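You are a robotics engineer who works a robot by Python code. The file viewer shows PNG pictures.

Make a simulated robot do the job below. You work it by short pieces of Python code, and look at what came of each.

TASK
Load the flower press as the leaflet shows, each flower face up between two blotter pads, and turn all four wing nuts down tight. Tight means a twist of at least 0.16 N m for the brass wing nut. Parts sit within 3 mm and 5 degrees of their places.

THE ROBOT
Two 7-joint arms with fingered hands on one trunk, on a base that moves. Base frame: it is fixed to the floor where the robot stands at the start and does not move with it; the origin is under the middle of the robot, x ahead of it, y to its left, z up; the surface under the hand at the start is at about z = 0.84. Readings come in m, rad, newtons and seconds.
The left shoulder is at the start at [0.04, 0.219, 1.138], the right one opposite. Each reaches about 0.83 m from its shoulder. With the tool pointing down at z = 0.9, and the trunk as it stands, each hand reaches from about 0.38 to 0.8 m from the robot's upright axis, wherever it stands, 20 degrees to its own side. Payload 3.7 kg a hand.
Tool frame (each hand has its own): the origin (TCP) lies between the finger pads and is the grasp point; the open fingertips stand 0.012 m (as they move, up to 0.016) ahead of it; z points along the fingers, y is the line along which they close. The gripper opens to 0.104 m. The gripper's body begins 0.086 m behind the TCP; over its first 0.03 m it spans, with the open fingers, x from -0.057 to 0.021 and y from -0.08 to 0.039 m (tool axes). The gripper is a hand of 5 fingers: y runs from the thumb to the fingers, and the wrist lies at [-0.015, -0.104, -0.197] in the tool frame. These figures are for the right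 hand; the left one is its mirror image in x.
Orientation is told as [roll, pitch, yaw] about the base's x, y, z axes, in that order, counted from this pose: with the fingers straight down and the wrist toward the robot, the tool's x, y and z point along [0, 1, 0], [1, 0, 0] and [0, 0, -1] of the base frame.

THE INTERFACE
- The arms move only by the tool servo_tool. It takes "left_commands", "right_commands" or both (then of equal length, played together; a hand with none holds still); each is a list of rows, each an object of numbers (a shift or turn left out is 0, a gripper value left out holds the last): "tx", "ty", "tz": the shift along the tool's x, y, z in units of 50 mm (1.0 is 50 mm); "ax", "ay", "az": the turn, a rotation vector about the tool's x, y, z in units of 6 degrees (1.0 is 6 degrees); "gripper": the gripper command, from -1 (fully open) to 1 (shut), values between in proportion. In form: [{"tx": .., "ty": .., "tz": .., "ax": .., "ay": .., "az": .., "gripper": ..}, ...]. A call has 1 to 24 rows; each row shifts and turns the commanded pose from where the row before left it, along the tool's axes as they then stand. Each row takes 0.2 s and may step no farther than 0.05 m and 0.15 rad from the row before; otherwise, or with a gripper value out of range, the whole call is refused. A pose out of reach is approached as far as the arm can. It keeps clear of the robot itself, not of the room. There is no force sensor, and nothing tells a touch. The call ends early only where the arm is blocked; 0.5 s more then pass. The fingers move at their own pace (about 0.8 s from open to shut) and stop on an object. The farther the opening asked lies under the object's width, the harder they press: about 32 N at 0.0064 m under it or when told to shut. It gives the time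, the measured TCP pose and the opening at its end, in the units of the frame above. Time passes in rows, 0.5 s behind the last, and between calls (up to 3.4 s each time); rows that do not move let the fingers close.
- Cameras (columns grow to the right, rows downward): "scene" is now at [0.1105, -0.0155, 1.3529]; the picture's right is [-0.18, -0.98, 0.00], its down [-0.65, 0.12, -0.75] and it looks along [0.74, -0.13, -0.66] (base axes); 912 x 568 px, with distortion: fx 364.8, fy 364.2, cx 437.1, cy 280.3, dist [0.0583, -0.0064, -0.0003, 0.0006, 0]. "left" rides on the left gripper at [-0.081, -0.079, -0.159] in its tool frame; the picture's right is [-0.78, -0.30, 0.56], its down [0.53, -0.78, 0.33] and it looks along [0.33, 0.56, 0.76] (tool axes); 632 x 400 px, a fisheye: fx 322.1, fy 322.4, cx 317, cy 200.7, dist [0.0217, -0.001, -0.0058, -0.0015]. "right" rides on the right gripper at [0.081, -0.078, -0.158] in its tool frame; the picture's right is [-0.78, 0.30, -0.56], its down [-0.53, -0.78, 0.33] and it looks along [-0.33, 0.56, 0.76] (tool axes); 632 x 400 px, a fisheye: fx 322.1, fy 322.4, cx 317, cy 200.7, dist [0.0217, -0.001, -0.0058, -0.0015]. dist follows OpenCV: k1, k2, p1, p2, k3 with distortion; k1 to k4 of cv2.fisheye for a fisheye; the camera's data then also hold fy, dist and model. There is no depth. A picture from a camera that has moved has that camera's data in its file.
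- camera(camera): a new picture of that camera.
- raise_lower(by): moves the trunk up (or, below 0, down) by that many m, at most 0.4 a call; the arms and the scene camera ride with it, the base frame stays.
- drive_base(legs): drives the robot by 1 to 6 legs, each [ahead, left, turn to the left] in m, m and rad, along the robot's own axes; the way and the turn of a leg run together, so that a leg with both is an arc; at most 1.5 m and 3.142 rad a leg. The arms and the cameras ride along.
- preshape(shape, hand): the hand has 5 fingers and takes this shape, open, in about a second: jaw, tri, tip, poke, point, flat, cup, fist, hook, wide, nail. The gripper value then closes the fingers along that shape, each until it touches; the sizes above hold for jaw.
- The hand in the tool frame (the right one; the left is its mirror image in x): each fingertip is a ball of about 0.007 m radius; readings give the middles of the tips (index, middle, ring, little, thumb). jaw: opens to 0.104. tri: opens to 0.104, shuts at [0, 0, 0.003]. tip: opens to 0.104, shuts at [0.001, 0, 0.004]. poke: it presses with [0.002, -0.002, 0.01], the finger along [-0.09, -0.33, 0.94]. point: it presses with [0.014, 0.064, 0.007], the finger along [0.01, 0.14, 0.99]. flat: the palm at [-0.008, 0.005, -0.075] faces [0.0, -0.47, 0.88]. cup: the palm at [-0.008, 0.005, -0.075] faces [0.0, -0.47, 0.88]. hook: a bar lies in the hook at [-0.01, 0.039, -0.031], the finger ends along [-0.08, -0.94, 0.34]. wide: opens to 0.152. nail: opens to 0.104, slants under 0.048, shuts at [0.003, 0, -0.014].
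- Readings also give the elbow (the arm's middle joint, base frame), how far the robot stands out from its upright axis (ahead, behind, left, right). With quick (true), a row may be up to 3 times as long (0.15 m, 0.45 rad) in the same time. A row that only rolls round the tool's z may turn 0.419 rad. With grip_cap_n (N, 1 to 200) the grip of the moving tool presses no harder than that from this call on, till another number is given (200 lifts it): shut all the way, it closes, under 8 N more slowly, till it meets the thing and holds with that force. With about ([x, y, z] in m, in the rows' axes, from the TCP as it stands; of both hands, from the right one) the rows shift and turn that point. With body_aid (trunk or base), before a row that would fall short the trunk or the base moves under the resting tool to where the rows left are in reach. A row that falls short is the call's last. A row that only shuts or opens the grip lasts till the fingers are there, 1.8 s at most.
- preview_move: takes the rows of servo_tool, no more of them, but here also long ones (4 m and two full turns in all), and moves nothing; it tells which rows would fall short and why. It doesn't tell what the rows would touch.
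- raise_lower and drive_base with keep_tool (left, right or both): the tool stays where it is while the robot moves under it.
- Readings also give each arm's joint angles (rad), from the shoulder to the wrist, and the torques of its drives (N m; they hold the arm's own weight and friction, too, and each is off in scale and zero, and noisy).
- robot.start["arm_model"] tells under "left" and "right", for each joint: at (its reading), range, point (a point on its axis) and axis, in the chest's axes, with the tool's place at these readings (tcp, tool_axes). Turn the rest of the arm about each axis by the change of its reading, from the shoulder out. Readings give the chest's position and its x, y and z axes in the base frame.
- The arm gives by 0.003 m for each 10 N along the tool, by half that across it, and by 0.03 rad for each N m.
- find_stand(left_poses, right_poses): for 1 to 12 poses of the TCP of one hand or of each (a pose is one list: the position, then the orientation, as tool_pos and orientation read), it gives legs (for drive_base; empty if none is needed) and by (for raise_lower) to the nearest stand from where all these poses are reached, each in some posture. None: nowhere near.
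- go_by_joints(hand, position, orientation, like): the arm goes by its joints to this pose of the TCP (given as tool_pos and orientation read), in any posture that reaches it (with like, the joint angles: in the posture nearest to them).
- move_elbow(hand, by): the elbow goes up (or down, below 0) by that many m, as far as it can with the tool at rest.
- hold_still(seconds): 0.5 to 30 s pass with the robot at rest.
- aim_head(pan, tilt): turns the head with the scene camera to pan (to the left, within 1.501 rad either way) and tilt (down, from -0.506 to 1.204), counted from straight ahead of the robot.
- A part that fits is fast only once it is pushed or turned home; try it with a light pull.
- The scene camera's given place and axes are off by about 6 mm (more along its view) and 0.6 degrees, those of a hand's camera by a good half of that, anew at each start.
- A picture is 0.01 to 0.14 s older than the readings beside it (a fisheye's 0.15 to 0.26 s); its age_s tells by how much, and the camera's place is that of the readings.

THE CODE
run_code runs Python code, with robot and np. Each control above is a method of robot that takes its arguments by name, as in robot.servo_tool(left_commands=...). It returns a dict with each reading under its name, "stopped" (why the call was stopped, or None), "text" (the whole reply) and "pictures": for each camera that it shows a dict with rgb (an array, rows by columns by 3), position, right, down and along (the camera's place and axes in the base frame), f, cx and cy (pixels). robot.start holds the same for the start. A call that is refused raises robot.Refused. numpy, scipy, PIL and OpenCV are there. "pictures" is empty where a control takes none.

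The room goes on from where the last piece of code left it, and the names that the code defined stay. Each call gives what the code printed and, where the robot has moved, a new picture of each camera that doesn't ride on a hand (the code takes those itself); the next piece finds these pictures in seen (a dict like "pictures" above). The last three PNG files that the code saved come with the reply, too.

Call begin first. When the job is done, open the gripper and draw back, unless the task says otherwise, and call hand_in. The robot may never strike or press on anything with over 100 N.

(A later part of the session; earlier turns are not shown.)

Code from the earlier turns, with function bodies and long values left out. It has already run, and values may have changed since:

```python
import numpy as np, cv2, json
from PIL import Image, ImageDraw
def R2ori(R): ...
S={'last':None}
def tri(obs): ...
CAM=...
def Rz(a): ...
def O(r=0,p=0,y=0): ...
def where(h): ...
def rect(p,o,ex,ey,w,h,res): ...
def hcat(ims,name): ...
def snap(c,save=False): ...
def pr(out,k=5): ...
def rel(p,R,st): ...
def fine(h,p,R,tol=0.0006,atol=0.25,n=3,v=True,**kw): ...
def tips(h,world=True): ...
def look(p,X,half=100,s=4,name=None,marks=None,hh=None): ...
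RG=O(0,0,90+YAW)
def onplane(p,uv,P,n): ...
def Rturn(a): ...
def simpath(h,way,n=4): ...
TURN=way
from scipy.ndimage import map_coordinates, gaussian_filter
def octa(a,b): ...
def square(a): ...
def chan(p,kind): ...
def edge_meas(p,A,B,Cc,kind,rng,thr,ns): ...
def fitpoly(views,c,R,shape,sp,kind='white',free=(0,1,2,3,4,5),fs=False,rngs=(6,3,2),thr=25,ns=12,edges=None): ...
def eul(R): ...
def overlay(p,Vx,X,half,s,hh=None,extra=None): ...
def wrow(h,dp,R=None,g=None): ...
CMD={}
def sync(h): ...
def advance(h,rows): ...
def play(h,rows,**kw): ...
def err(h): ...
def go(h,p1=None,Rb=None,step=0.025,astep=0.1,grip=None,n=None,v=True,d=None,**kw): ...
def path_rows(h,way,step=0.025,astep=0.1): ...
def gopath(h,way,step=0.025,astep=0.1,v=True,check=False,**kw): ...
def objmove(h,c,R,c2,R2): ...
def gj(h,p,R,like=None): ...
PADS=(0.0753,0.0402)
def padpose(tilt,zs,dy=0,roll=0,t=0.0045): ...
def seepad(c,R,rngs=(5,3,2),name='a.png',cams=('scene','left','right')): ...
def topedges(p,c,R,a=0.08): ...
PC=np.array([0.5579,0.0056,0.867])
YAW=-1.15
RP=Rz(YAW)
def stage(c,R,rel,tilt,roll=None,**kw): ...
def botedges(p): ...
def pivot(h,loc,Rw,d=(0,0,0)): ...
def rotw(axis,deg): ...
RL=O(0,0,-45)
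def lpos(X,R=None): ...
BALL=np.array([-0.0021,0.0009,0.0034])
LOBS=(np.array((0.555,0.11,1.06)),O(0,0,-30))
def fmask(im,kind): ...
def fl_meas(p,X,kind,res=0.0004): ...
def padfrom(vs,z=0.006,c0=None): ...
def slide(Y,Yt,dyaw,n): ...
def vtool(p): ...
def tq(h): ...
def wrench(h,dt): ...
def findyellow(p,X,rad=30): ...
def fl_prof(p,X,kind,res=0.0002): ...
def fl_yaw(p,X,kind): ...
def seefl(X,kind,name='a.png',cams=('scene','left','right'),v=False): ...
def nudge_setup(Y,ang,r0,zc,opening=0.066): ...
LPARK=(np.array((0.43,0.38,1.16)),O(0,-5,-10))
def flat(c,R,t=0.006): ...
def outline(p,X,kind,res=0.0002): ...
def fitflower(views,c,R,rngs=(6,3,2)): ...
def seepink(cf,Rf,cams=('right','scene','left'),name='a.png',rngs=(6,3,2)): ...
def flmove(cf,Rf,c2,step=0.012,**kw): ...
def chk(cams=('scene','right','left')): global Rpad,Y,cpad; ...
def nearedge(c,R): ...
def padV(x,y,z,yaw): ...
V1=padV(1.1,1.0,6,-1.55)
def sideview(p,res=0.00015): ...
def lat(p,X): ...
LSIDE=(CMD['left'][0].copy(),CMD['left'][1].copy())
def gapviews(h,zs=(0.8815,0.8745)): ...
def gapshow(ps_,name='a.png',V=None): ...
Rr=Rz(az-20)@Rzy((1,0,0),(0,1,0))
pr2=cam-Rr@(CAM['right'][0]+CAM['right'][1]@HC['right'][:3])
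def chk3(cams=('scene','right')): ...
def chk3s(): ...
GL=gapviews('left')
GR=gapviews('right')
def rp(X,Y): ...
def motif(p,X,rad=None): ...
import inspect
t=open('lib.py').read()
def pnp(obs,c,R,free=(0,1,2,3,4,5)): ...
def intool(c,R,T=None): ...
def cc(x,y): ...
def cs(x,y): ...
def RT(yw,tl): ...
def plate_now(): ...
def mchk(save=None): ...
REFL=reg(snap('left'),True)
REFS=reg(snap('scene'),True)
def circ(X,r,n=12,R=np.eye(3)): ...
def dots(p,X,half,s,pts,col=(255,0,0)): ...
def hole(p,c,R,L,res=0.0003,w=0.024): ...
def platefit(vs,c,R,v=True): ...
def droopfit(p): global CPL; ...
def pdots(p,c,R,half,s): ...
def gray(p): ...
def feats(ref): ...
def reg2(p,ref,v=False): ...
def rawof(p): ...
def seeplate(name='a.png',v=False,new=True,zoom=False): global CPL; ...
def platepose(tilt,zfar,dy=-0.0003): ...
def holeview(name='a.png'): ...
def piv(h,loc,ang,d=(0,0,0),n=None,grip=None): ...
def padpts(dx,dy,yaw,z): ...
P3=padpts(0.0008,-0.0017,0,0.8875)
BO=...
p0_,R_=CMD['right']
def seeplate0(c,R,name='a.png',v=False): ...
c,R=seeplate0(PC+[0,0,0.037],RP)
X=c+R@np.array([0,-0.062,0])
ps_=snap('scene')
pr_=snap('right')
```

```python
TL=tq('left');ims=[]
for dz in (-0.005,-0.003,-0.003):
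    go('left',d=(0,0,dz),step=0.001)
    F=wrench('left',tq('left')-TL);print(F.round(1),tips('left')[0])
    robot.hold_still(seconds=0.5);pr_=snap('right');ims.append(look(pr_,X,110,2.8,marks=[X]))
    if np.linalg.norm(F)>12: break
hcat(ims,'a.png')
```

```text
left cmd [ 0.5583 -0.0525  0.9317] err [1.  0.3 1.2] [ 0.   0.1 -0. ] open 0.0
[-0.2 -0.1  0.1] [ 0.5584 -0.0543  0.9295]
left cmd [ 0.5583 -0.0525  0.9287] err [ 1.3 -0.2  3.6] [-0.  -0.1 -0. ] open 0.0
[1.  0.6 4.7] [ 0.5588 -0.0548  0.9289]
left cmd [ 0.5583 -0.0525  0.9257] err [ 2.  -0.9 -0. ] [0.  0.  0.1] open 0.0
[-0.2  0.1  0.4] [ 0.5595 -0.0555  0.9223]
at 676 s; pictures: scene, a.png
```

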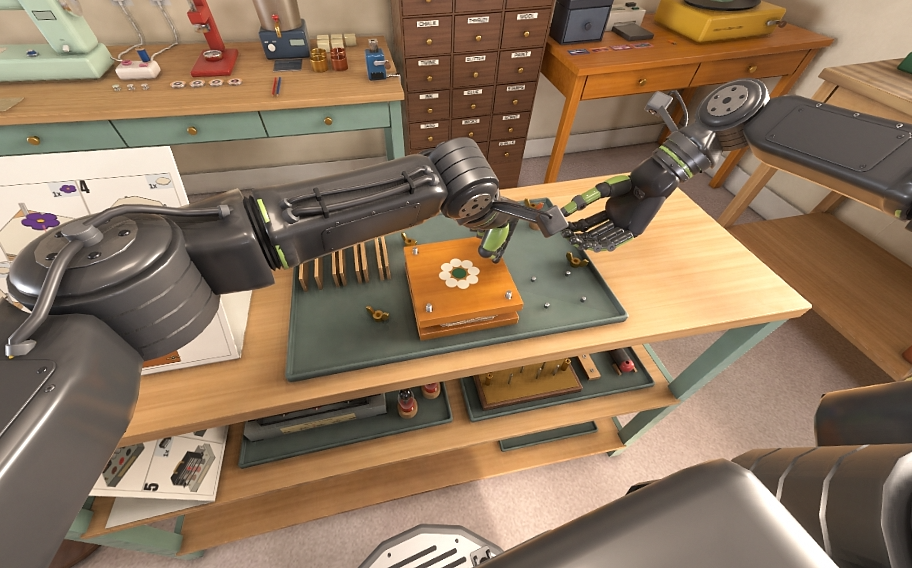

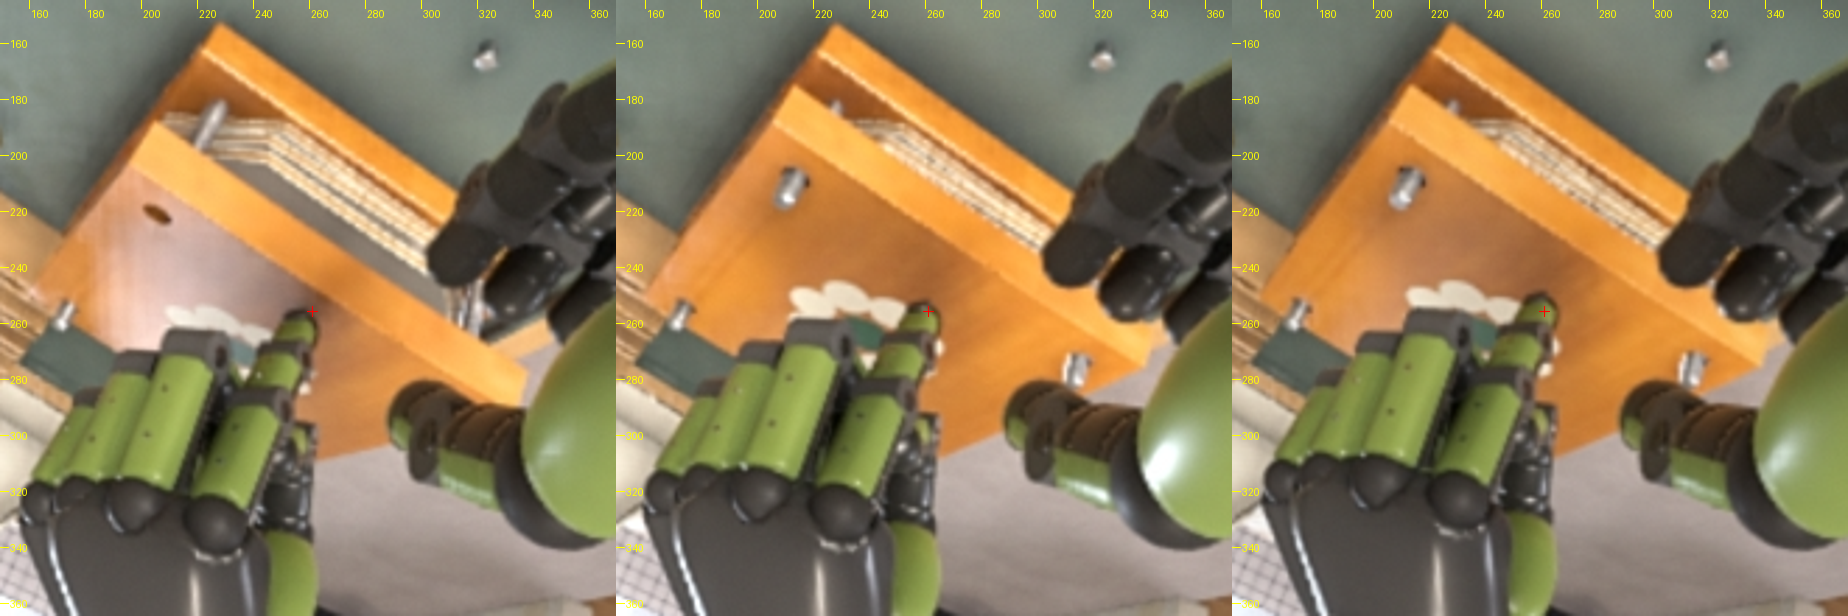

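```python
go('left',d=(0,0,0.04),step=0.015)
gopath('left',[(np.array(LOBS[0])+[0,0.02,0.01],LOBS[1])],step=0.03,check=True)
c,R=seeplate0(PC+[0,0,0.037],RP,v=True)
print(LSIDE[0],np.degrees(R2ori(LSIDE[1])),pr2,np.degrees(R2ori(Rr)))
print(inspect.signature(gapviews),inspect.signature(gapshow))
i=t.find('def gapviews');print(t[i:i+1800] if i>=0 else 'not in lib')
```

```text
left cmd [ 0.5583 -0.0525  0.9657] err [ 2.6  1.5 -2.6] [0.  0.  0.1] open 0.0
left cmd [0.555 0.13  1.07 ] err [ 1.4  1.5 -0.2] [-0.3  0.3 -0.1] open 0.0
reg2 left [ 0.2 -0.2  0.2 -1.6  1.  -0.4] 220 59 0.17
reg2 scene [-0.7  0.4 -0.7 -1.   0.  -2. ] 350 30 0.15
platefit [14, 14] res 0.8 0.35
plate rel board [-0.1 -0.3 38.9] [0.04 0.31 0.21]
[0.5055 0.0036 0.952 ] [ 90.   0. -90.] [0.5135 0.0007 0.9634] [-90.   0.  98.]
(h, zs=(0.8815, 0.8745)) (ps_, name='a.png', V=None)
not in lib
at 680 s; pictures: scene, a.png
```

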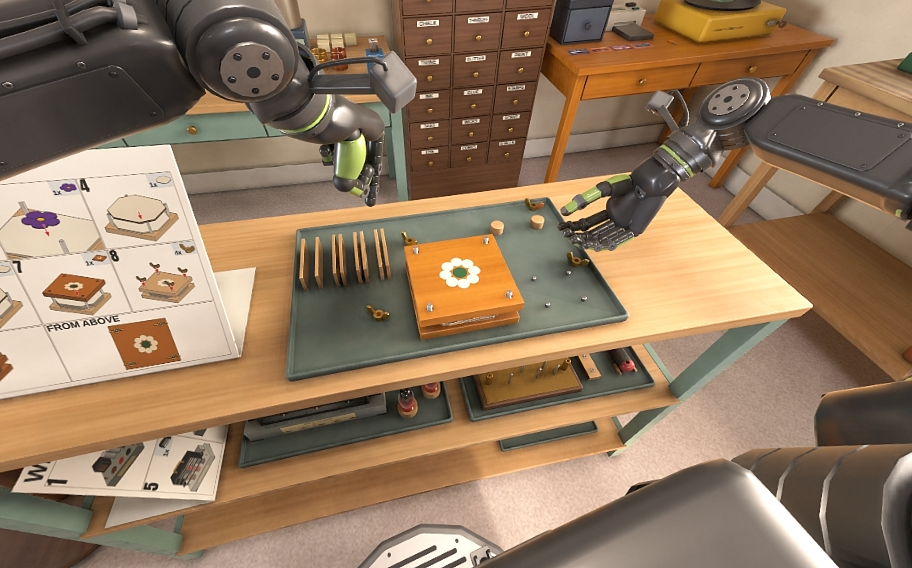

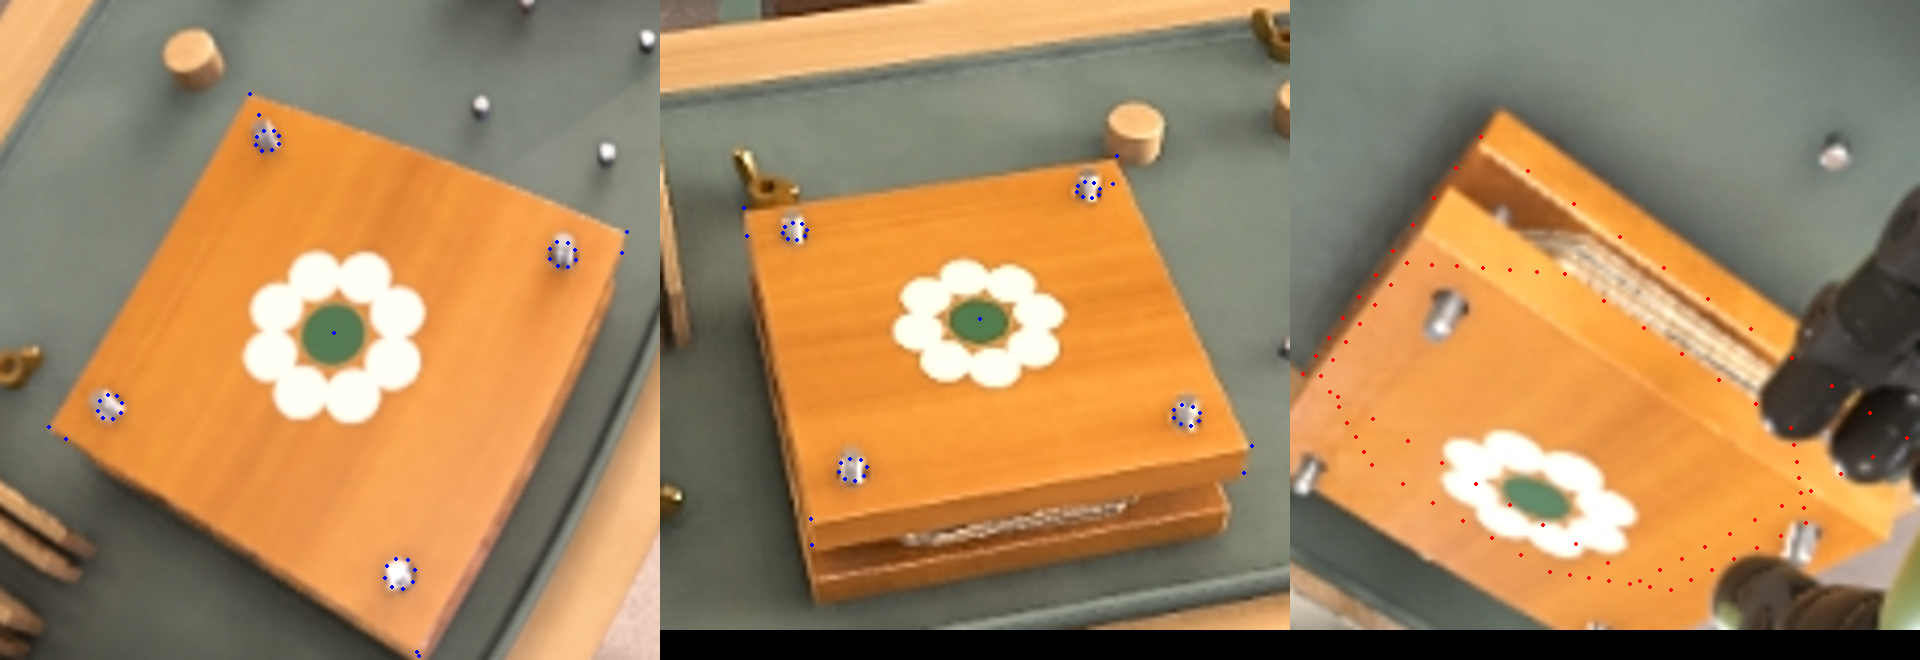

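```python
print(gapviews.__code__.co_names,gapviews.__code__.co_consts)
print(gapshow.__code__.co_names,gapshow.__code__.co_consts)
print([ (p['position'].round(3),p['tool'][0].round(3)) for p in GL],[ (p['position'].round(3),p['tool'][0].round(3)) for p in GR])
W_=[(np.array(LSIDE[0])+[0,0.03,0.13],LSIDE[1]),(np.array(LSIDE[0])+[0,0,0.04],LSIDE[1]),LSIDE]
simpath('left',W_)
print(robot.preview_move(left_commands=path_rows('left',W_,0.3,0.5))['text'][:300])
gapshow(GL,'a.png')
```

```text
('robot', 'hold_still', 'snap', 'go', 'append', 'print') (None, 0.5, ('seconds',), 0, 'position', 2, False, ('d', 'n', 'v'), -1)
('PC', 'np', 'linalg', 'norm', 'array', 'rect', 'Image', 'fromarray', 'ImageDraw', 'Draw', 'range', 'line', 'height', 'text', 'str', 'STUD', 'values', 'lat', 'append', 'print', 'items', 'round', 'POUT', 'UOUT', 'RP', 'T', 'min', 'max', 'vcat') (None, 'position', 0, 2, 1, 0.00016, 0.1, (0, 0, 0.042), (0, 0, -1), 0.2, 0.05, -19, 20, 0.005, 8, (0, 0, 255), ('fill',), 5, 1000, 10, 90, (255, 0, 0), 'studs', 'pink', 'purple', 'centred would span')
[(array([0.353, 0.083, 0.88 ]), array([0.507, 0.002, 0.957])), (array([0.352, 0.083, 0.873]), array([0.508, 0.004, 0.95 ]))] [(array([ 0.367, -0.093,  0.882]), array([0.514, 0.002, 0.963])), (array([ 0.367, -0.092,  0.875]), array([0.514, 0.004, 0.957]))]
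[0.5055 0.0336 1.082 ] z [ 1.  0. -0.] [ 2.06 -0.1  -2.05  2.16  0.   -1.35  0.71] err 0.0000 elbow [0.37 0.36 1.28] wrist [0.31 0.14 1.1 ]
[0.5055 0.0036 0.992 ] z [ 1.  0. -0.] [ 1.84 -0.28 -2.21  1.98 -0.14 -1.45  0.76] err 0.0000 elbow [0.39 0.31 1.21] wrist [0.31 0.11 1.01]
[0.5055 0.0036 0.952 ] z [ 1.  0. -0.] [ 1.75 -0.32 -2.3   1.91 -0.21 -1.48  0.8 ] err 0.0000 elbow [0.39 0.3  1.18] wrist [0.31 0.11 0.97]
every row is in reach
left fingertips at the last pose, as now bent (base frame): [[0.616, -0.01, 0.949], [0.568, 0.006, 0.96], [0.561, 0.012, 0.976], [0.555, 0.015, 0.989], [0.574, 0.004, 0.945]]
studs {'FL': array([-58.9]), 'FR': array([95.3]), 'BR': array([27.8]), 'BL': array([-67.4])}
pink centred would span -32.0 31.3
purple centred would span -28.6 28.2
at 680 s; pictures: scene, a.png
```

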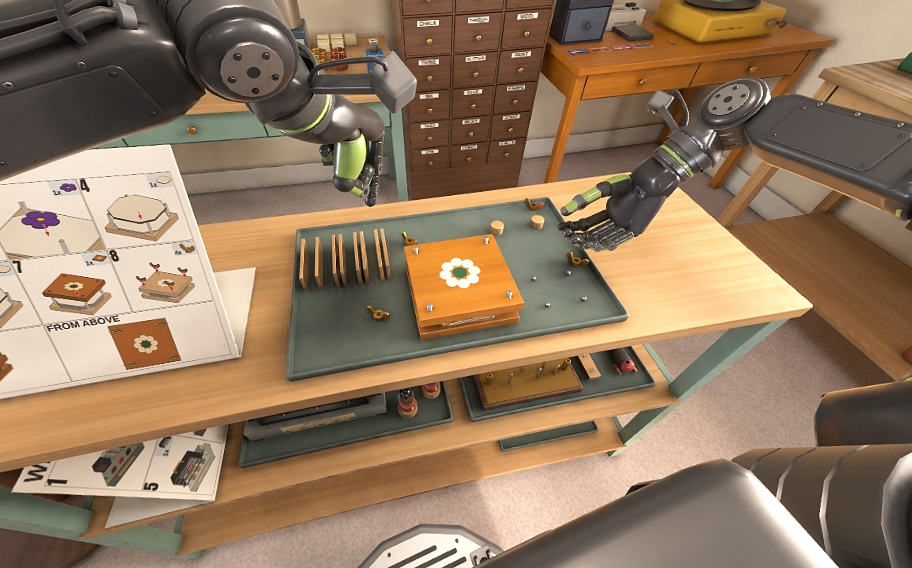

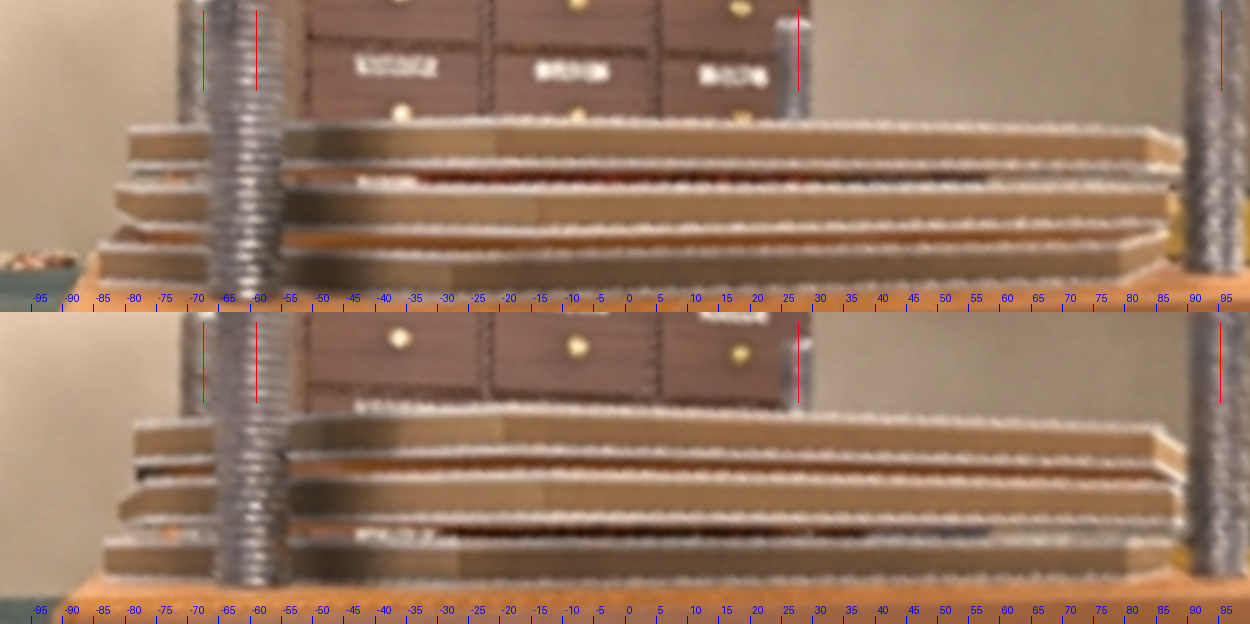

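```python
gopath('left',W_[:2],step=0.03,astep=0.12,check=True)
go('left',np.array(LSIDE[0])+[0,0,0.004],step=0.012)
GL2=gapviews('left')
go('left',np.array(LSIDE[0])+[0,0,0.04],step=0.012)
gapshow(GL2,'b.png')
Image.fromarray(GL2[0]['rgb']).save('a.png')
```

```text
left cmd [0.5055 0.0036 0.992 ] err [2.3 0.2 0.3] [0.1 0.  0. ] open 0.0
left cmd [0.5055 0.0036 0.956 ] err [ 1.4 -0.7 -1.1] [0.1 0.1 0. ] open 0.0
[0.3517 0.0831 0.8812]
[0.3525 0.0825 0.8732]
left cmd [0.5055 0.0036 0.992 ] err [ 2.4  1.  -1.7] [-0.1  0.2  0.1] open 0.0
studs {'FL': array([-59.2]), 'FR': array([95.4]), 'BR': array([27.8]), 'BL': array([-67.3])}
pink centred would span -32.0 31.3
purple centred would span -28.6 28.2
at 690 s; pictures: scene, b.png, a.png
```

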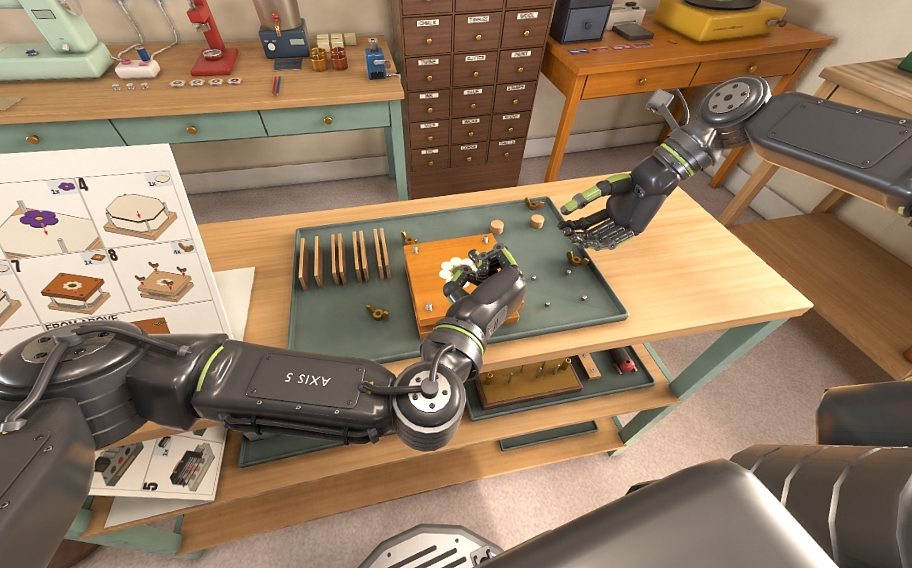

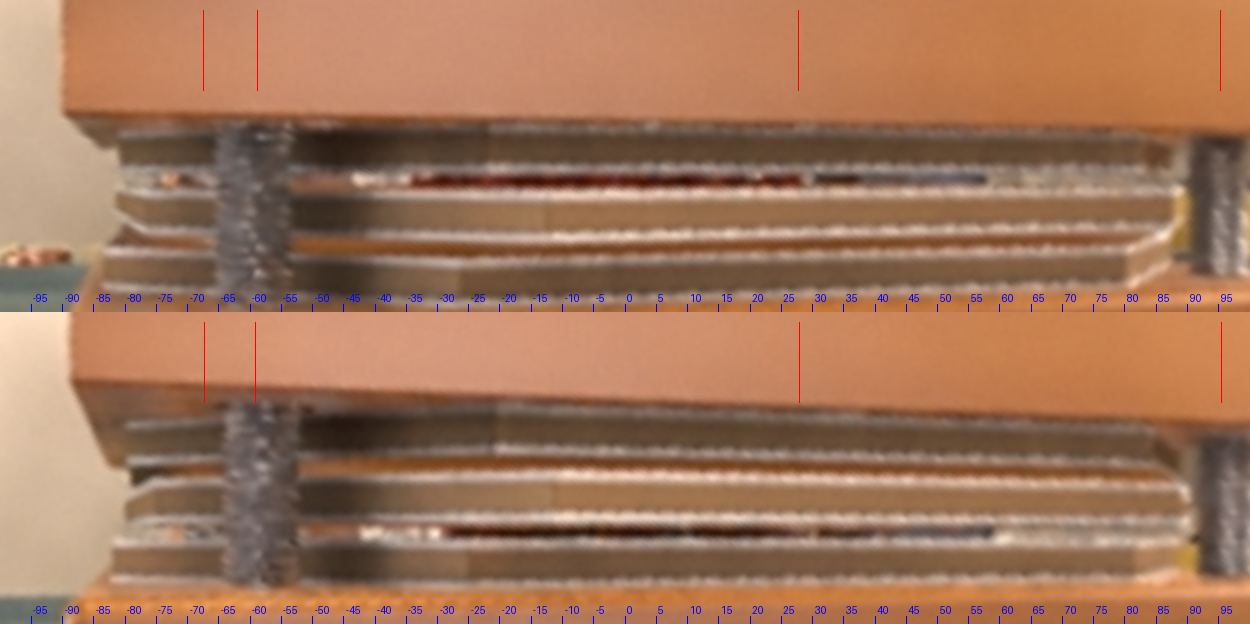

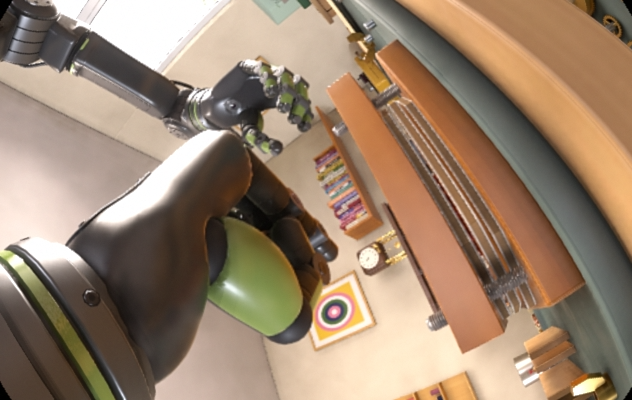

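```python
def diagpose(h,p,R,az,dist=0.235):
    cam=p+R@CAM[h][0];v=cam-PC;a0=np.degrees(np.arctan2(v[1],v[0]));D=Rz(az-a0)
    v2=D@v;v2[:2]*=dist/np.linalg.norm(v2[:2]);R2=D@R
    return PC+v2-R2@CAM[h][0],R2
LD=diagpose('left',np.array(LSIDE[0])+[0,0,0.005],LSIDE[1],135+YAW)
RD=diagpose('right',pr2,Rr,-135+YAW)
print(LD[0],LD[0]+LD[1]@CAM['left'][0],RD[0],RD[0]+RD[1]@CAM['right'][0])
W_=[(LD[0]+[0,0,0.035],LD[1]),LD];simpath('left',W_)
gopath('left',W_[:1],step=0.02,check=True);go('left',*LD,step=0.012)
GL3=gapviews('left')
go('left',LD[0]+[0,0,0.04],step=0.012)
gapshow(GL3,'b.png')
Image.fromarray(GL3[0]['rgb']).save('a.png')
```

```text
[0.503  0.0341 0.957 ] [0.3951 0.1751 0.876 ] [ 0.5031 -0.0234  0.9634] [ 0.3884 -0.1572  0.8824]
[0.503  0.0341 0.992 ] z [ 0.9  -0.44 -0.  ] [ 1.33  0.36 -1.79  2.05 -0.63 -0.52  0.33] err 0.0001 elbow [0.36 0.5  1.06] wrist [0.37 0.21 1.01]
[0.503  0.0341 0.957 ] z [ 0.9  -0.44 -0.  ] [ 1.21  0.36 -1.78  1.99 -0.76 -0.49  0.35] err 0.0000 elbow [0.35 0.5  1.03] wrist [0.37 0.21 0.97]
left cmd [0.503  0.0341 0.992 ] err [ 2.2 -0.5 -0.6] [-0.2  0.2  0.2] open 0.0
left cmd [0.503  0.0341 0.957 ] err [ 0.8  1.2 -1.8] [-0.4  0.1  0.2] open 0.0
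[0.3975 0.1736 0.8792]
[0.3985 0.1735 0.8763]
left cmd [0.503  0.0341 0.997 ] err [ 2.   0.2 -0.4] [-0.2  0.2  0.2] open 0.0
studs {'FL': array([0.8]), 'FR': array([87.3]), 'BR': array([-0.4]), 'BL': array([-87.7])}
pink centred would span -32.3 32.2
purple centred would span -29.6 29.1
at 697 s; pictures: scene, b.png, a.png
```

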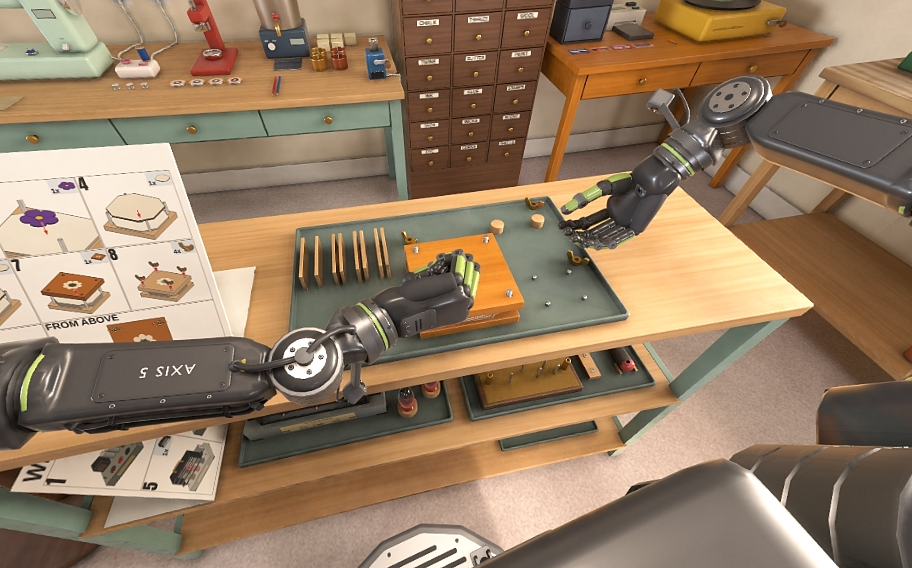

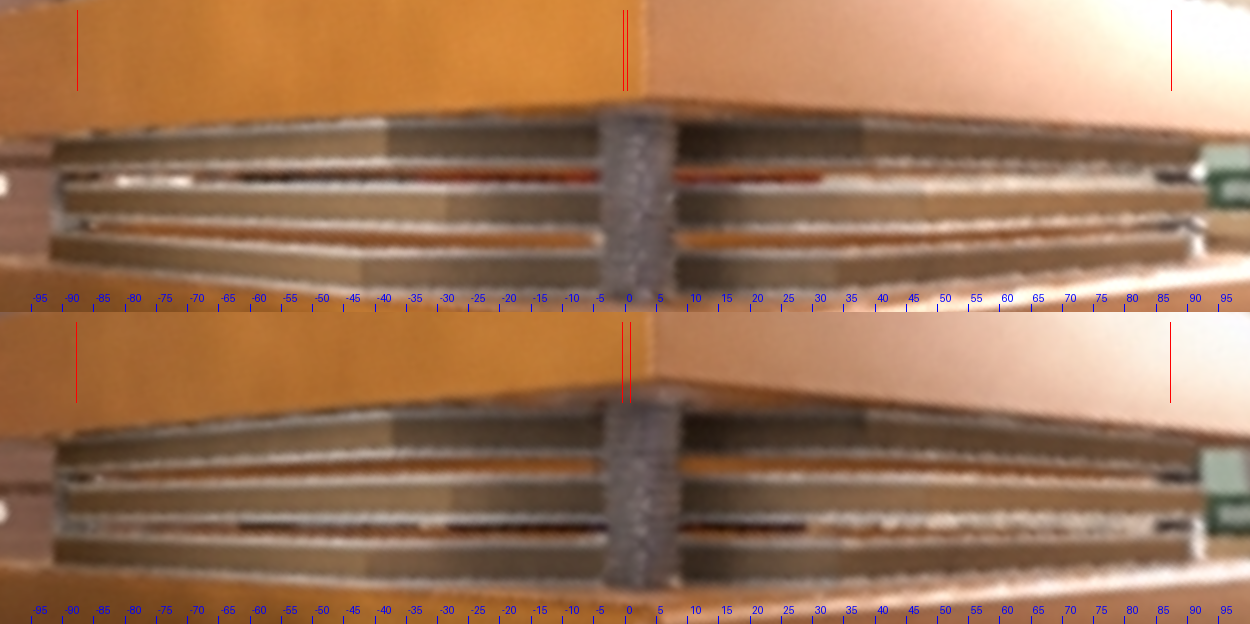

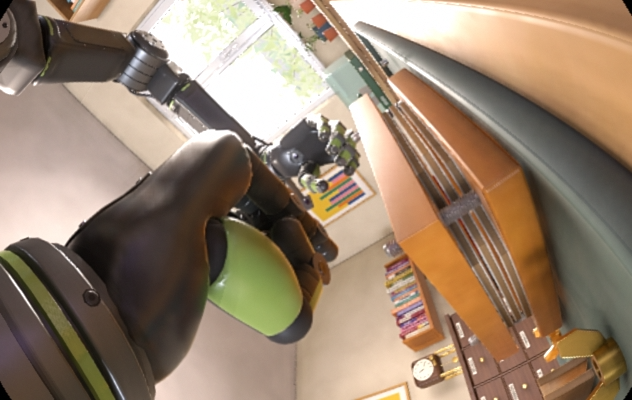

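```python
gopath('left',[(LD[0]+[-0.03,0.06,0.14],LD[1]),LPARK],step=0.04,astep=0.14,check=True)
W_=[((0.56,-0.14,1.04),TURN[3][1]),((0.57,-0.12,1.07),TURN[2][1]),((0.59,-0.11,1.09),TURN[1][1]),((0.6,-0.11,1.10),TURN[0][1]),((0.61,-0.10,1.10),RG),(RD[0]+[0.07,-0.07,0.11],RD[1]),(RD[0]+[0.01,-0.005,0.035],RD[1]),RD]
simpath('right',W_)
print(robot.preview_move(right_commands=path_rows('right',W_,0.3,0.5))['text'][:500])
```

```text
Traceback (most recent call last):
  File "code148", line 1, in <module>
    gopath('left',[(LD[0]+[-0.03,0.06,0.14],LD[1]),LPARK],step=0.04,astep=0.14,check=True)
    ~~~~~~^^^^^^^^^^^^^^^^^^^^^^^^^^^^^^^^^^^^^^^^^^^^^^^^^^^^^^^^^^^^^^^^^^^^^^^^^^^^^^^^
RuntimeError: left hand would fall short: row 2, 3, 4, 5, 6 (row 2: joint 4 at its end (1 is at the shoulder); short by 0.006 m and 0.035 rad; another posture of the arm reaches the last pose; with body_aid the robot looks for a place from which the rows are in reach)
left fingertips at the last pose, as now bent (base frame): [[0.633, 0.373, 1.155], [0.631, 0.386, 1.204], [0.633, 0.403, 1.213], [0.636, 0.415,
at 697 s; pictures: scene
```

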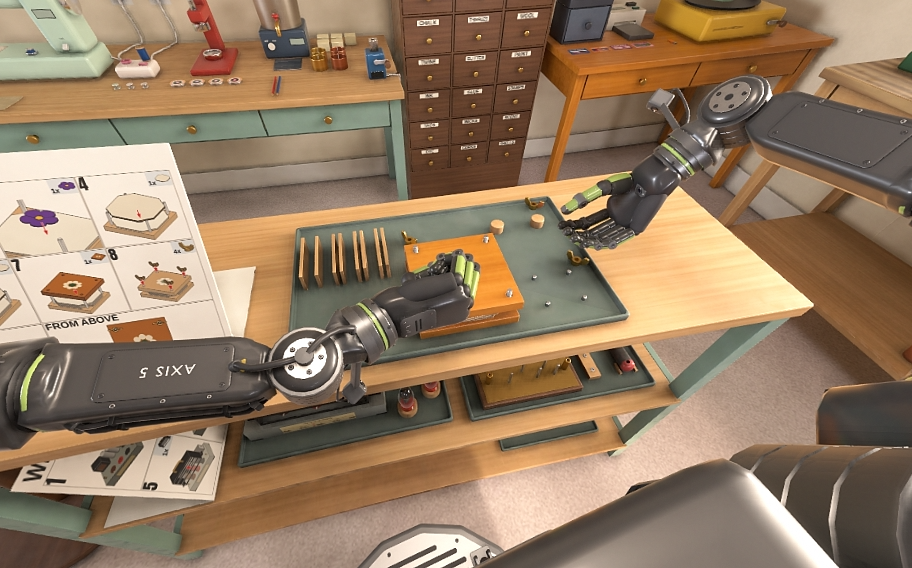

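```python
gopath('left',[(LD[0]+[0.02,0.02,0.11],LD[1]),(np.array(LOBS[0])+[-0.01,0.04,0.04],LOBS[1]),LPARK],step=0.04,astep=0.14,check=True)
W_=[((0.56,-0.14,1.04),TURN[3][1]),((0.57,-0.12,1.07),TURN[2][1]),((0.59,-0.11,1.09),TURN[1][1]),((0.6,-0.11,1.10),TURN[0][1]),((0.61,-0.10,1.10),RG),(RD[0]+[0.07,-0.07,0.11],RD[1]),(RD[0]+[0.01,-0.005,0.035],RD[1]),RD]
simpath('right',W_)
print(robot.preview_move(right_commands=path_rows('right',W_,0.3,0.5))['text'][:500])
```

```text
left cmd [0.43 0.38 1.16] err [-2.2  0.5 -0.4] [-0.3  0.2 -0.2] open 0.0
[ 0.56 -0.14  1.04] z [ 0.02  1.   -0.  ] [ 1.91  1.43 -1.94  1.45  2.54 -1.42  1.66] err 0.0000 elbow [ 0.25 -0.36  1.15] wrist [ 0.54 -0.34  1.14]
[ 0.57 -0.12  1.07] z [-0.48  0.86 -0.15] [ 1.87  1.2  -1.85  1.22  2.56 -1.57  0.92] err 0.0000 elbow [ 0.31 -0.33  1.17] wrist [ 0.6  -0.31  1.18]
[ 0.59 -0.11  1.09] z [-0.7   0.51 -0.5 ] [ 1.85  0.98 -1.74  0.97  2.46 -1.71  0.2 ] err 0.0000 elbow [ 0.36 -0.29  1.19] wrist [ 0.65 -0.27  1.23]
[ 0.6  -0.11  1.1 ] z [-0.5   0.16 -0.85] [ 1.89  0.91 -1.64  0.97  2.33 -1.73 -0.46] err 0.0000 elbow [ 0.37 -0.27  1.2 ] wrist [ 0.65 -0.24  1.28]
[ 0.61 -0.1   1.1 ] z [ 0.  0. -1.] [ 1.89  0.98 -1.54  1.2   2.22 -1.62 -1.05] err 0.0000 elbow [ 0.36 -0.29  1.2 ] wrist [ 0.62 -0.2   1.3 ]
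[ 0.5731 -0.0934  1.0734] z [0.92 0.39 0.  ] [ 2.5   1.81 -2.49  2.03  2.83 -0.61 -2.97] err 0.0064 elbow [ 0.16 -0.37  1.07] wrist [ 0.43 -0.27  1.09]
[ 0.5131 -0.0284  0.9984] z [0.92 0.39 0.  ] [ 2.33  1.98 -2.54  2.33  2.61 -0.42 -2.97] err 0.0274 elbow [ 0.11 -0.37  1.04] wrist [ 0.36 -0.21  1.04]
[ 0.5031 -0.0234  0.9634] z [0.92 0.39 0.  ] [ 2.26  2.03 -2.54  2.35  2.54 -0.44 -2.97] err 0.0455 elbow [ 0.09 -0.36  1.04] wrist [ 0.35 -0.21  1.03]
every row is in reach
right fingertips at the last pose, as now bent (base frame): [[0.606, -0.014, 0.96], [0.606, -0.014, 0.976], [0.602, -0.013, 0.993], [0.59, -0.013, 1.008], [0.61, -0.049, 0.965]]
at 702 s; pictures: scene
```

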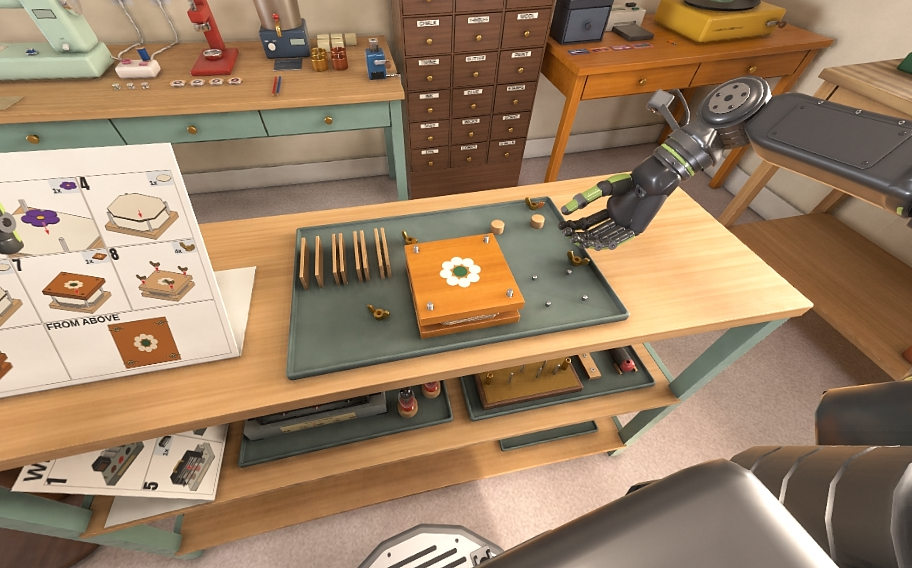

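```python
gopath('right',W_[:5],step=0.035,astep=0.14,check=True);where('right')
gopath('right',W_[5:7],step=0.03,astep=0.12,check=True);where('right')
go('right',*RD,step=0.012)
GR3=gapviews('right')
go('right',RD[0]+[0.005,0,0.04],step=0.012)
gapshow(GR3,'b.png')
Image.fromarray(GR3[0]['rgb']).save('a.png')
```

```text
right cmd [ 0.61 -0.1   1.1 ] err [2.5 2.3 1.4] [-0.   0.4 -0.5] open 0.0218
right [ 0.6125 -0.0977  1.1014] [ 0.4  0.1 88.3] open 0.0218 q [1.904, 0.979, -1.543, 1.206, 2.227, -1.623, -1.035]
right cmd [ 0.5131 -0.0284  0.9984] err [0.4 1.5 1.6] [-0.1  0.4 -0.5] open 0.0218
right [ 0.5135 -0.0269  1.    ] [-89.6  -0.1 112.6] open 0.0218 q [-0.255, 0.534, 0.454, 2.286, 1.836, -0.983, -2.426]
right cmd [ 0.5031 -0.0234  0.9634] err [1.2 3.6 2.6] [-0.   0.5 -0.5] open 0.0218
[ 0.3869 -0.1518  0.8823]
[ 0.3874 -0.1518  0.875 ]
right cmd [ 0.5081 -0.0234  1.0034] err [2.3 3.  1. ] [ 0.3  0.5 -0.5] open 0.0218
studs {'FL': array([-88.2]), 'FR': array([2.8]), 'BR': array([86.9]), 'BL': array([-1.3])}
pink centred would span -32.3 32.2
purple centred would span -28.8 26.7
at 721 s; pictures: scene, b.png, a.png
```

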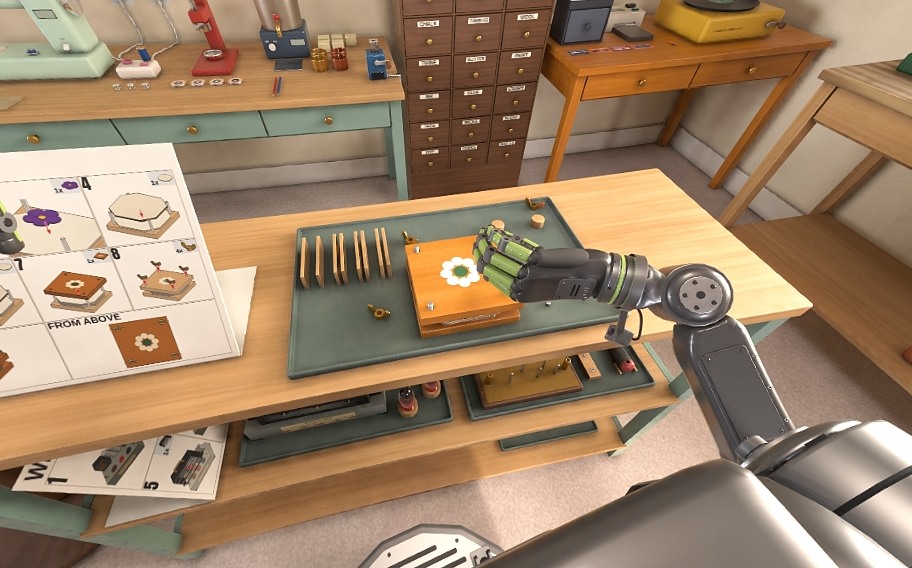

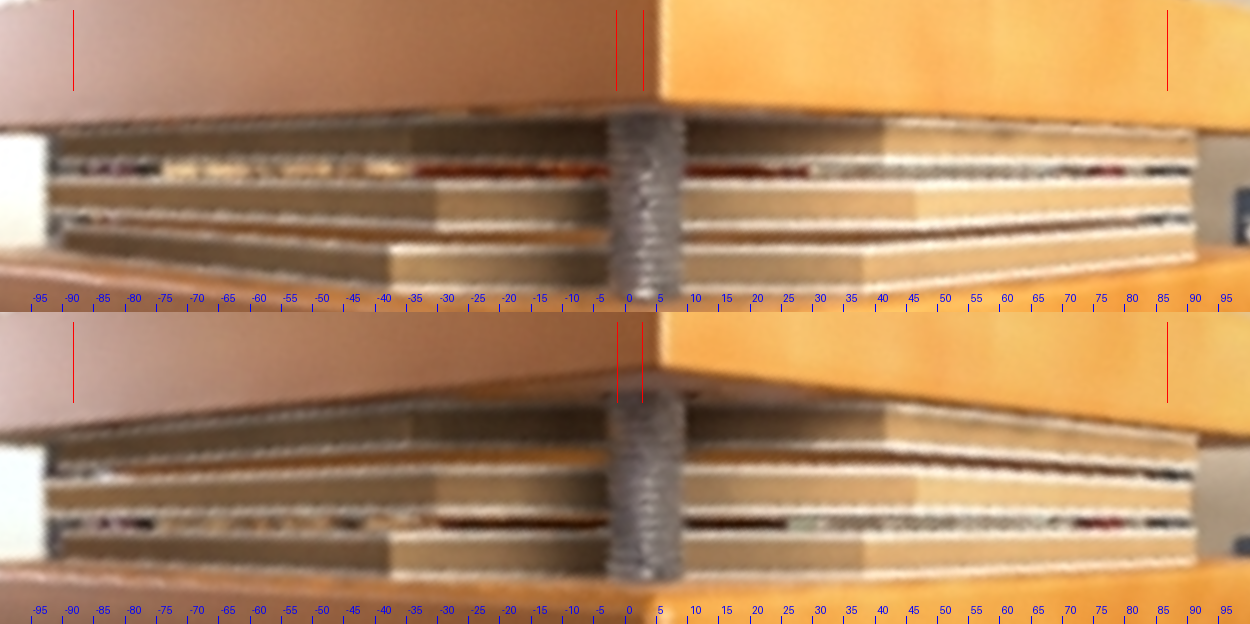

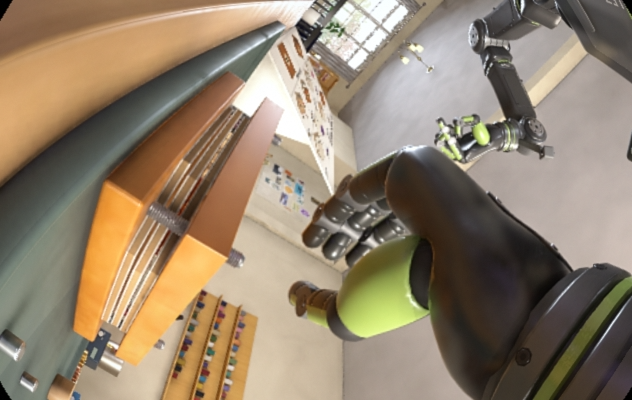

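```python
RPK=O(0,0,-10)
def lp(X,R=RPK): return np.array(X)-R@BALL
XP=PC+RP@np.array([0,0.08+0.008+0.004,0]);XP[2]=0.8965
gopath('left',[(lp(XP+[-0.03,0.08,0.15]),RPK),(lp(XP+[0,0.004,0.04]),RPK)],step=0.035,astep=0.14,check=True)
go('left',lp(XP),step=0.01)
go('right',RD[0]+[0,-0.002,-0.002],step=0.012)
G0=gapviews('right',zs=(0.8815,))
print(tips('left')[0],XP)
gapshow(G0,'b.png')
pl_=snap('left');ps_=snap('scene')
hcat([look(pl_,XP,80,4),look(ps_,XP,60,5.3)],'a.png')
```

```text
left cmd [0.5592 0.1038 0.9399] err [ 0.9 -2.5 -2.6] [0.  0.1 0.3] open 0.0
left cmd [0.5592 0.0998 0.8999] err [ 1.8 -0.7 -0.4] [0.  0.1 0.3] open 0.0
right cmd [ 0.5031 -0.0254  0.9614] err [3.1 2.3 1.4] [ 0.4  0.5 -0.6] open 0.0218
[ 0.3888 -0.1521  0.88  ]
[0.5613 0.0975 0.8962] [0.5597 0.0976 0.8965]
studs {'FL': array([-88.]), 'FR': array([2.1]), 'BR': array([87.1]), 'BL': array([-0.9])}
pink centred would span -32.3 32.2
purple centred would span -28.7 26.7
at 729 s; pictures: scene, b.png, a.png
```

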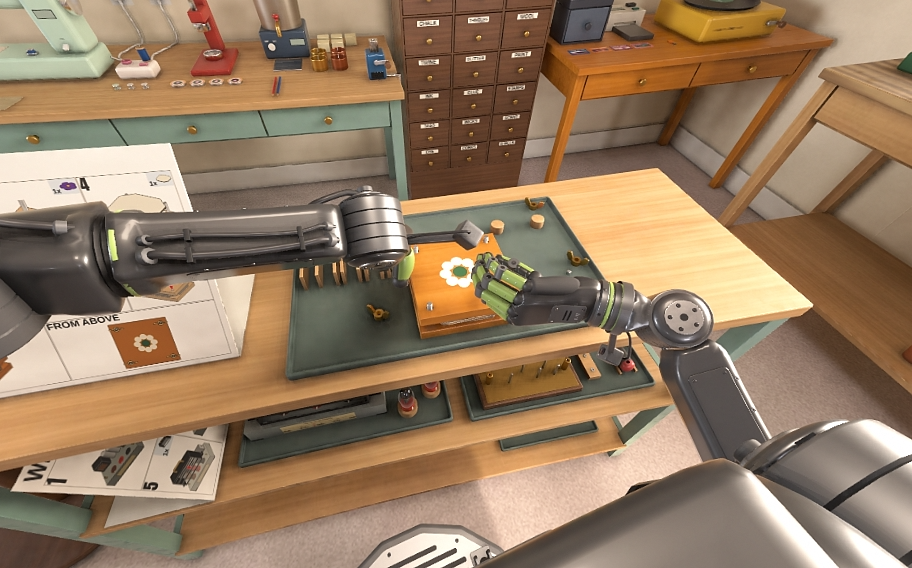

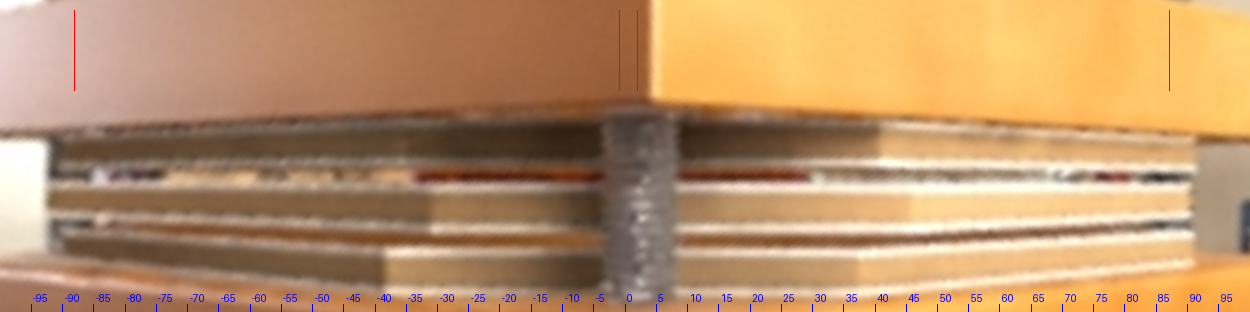

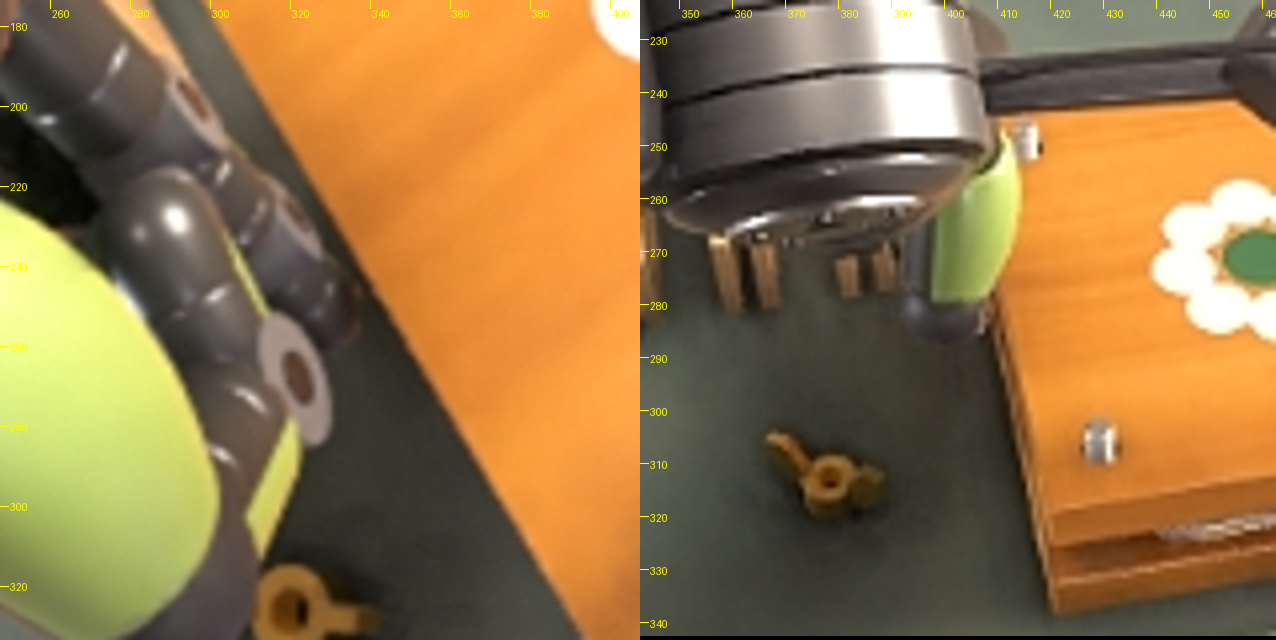

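```python
def strip(p,res=0.00016):
    v=PC-p['position'];v[2]=0;v/=np.linalg.norm(v);ex=np.array([v[1],-v[0],0])
    return rect(p,PC-ex*0.1+[0,0,0.042],ex,(0,0,-1),0.2,0.05,res).astype(float)
def edge1(prof,x0,w,sg):
    g=sg*np.gradient(gaussian_filter(prof,2.0));s=slice(int(x0-w),int(x0+w));gg=g[s];j=np.argmax(gg)
    lo,hi=max(j-6,0),min(j+7,len(gg));wt=np.clip(gg[lo:hi]-0.5*gg[j],0,None)
    return ((np.arange(lo,hi)@wt/wt.sum()+int(x0-w))+.5)*0.16-100
def measR(p):
    im=strip(p);red=im[...,0]/(im[...,1]+8);r=int(np.argmax(gaussian_filter(red[140:215,440:780].mean(1),1)))+140
    lum=im.mean(2);row=lambda a,b,ch=lum: ch[r+a:r+b].mean(0)
    o=dict(sL=edge1(row(-30,60),48,20,-1),sR=edge1(row(-30,60,im[...,0]),1194,20,-1),
      near=(edge1(row(15,45,im[...,2]/im[...,0]),603,22,1)+edge1(row(15,45,im[...,2]/im[...,0]),680,22,-1))/2,
      plate=edge1(row(-160,-90),655,30,1),p3=edge1(row(-40,-22),880,25,1),p2=edge1(row(20,38),912,25,1),p1=edge1(row(85,105),386,25,1),
      pkL=edge1(row(-2,3,im[...,1]),416,25,-1),pkR=edge1(row(-2,3,im[...,1]),810,25,1))
    mid=(o['sL']+o['sR'])/2
    # lateral shift of each part, in mm at its own range, against the studs
    n=o['near']-mid
    return dict(pink=round((o['pkL']+o['pkR'])/2-mid-0.55+0.05,2),plate=round((o['plate']-mid-n*1.57)/1.93,2),p3=round((o['p3']-mid-n*0.9)/1.53,2),p2=round((o['p2']-mid-n*0.9)/1.53,2),p1=round((o['p1']-mid-n*0.9)/1.53,2),mid=round(mid,2),near=round(n,2))
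print(measR(GR3[0]));print(measR(G0[0]))
TL=tq('left')
for k in range(7):
    go('left',d=RP@np.array([0,-0.001,0]),n=2,v=False)
    robot.hold_still(seconds=0.5);F=wrench('left',tq('left')-TL);p=snap('right');m=measR(p)
    print(k,tips('left')[0],F.round(1),{a:float(b) for a,b in m.items()})
    if F[1]>3.5: break
gapshow([G0[0],p],'b.png')
```

```text
{'pink': np.float64(-1.92), 'plate': np.float64(0.04), 'p3': np.float64(25.23), 'p2': np.float64(28.53), 'p1': np.float64(-26.35), 'mid': np.float64(-0.72), 'near': np.float64(3.93)}
{'pink': np.float64(-1.51), 'plate': np.float64(-0.03), 'p3': np.float64(25.3), 'p2': np.float64(28.63), 'p1': np.float64(-26.3), 'mid': np.float64(-0.96), 'near': np.float64(3.26)}
0 [0.5623 0.0959 0.8965] [-0.6  0.3  1. ] {'pink': -1.75, 'plate': 0.04, 'p3': 25.28, 'p2': 28.7, 'p1': -26.3, 'mid': -0.7, 'near': 2.99}
1 [0.5618 0.0954 0.896 ] [-0.2  0.3  0.4] {'pink': -1.69, 'plate': 0.05, 'p3': 25.35, 'p2': 28.72, 'p1': -26.27, 'mid': -0.9, 'near': 3.11}
2 [0.5615 0.0947 0.8943] [-0.2  0.4  1. ] {'pink': -1.71, 'plate': 0.13, 'p3': 25.37, 'p2': 28.78, 'p1': -26.2, 'mid': -0.88, 'near': 3.01}
3 [0.562  0.0934 0.8954] [-0.5  0.6  1. ] {'pink': -1.54, 'plate': -0.02, 'p3': 25.4, 'p2': 28.71, 'p1': -26.29, 'mid': -0.9, 'near': 3.15}
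4 [0.5629 0.0922 0.8968] [-0.7  1.3  0.7] {'pink': -1.6, 'plate': 0.66, 'p3': 25.97, 'p2': 29.15, 'p1': -26.18, 'mid': -0.48, 'near': 2.76}
5 [0.5606 0.091  0.8968] [-1.3  2.2  1.1] {'pink': -1.64, 'plate': 0.78, 'p3': 26.01, 'p2': 29.19, 'p1': -26.09, 'mid': -0.6, 'near': 2.69}
6 [0.5594 0.0919 0.8968] [-1.2  3.9  2. ] {'pink': -1.59, 'plate': 0.81, 'p3': 26.05, 'p2': 29.25, 'p1': -26.11, 'mid': -0.45, 'near': 2.62}
studs {'FL': array([-88.]), 'FR': array([2.]), 'BR': array([87.1]), 'BL': array([-0.9])}
pink centred would span -32.3 32.2
purple centred would span -28.7 26.7
at 738 s; pictures: scene, b.png
```

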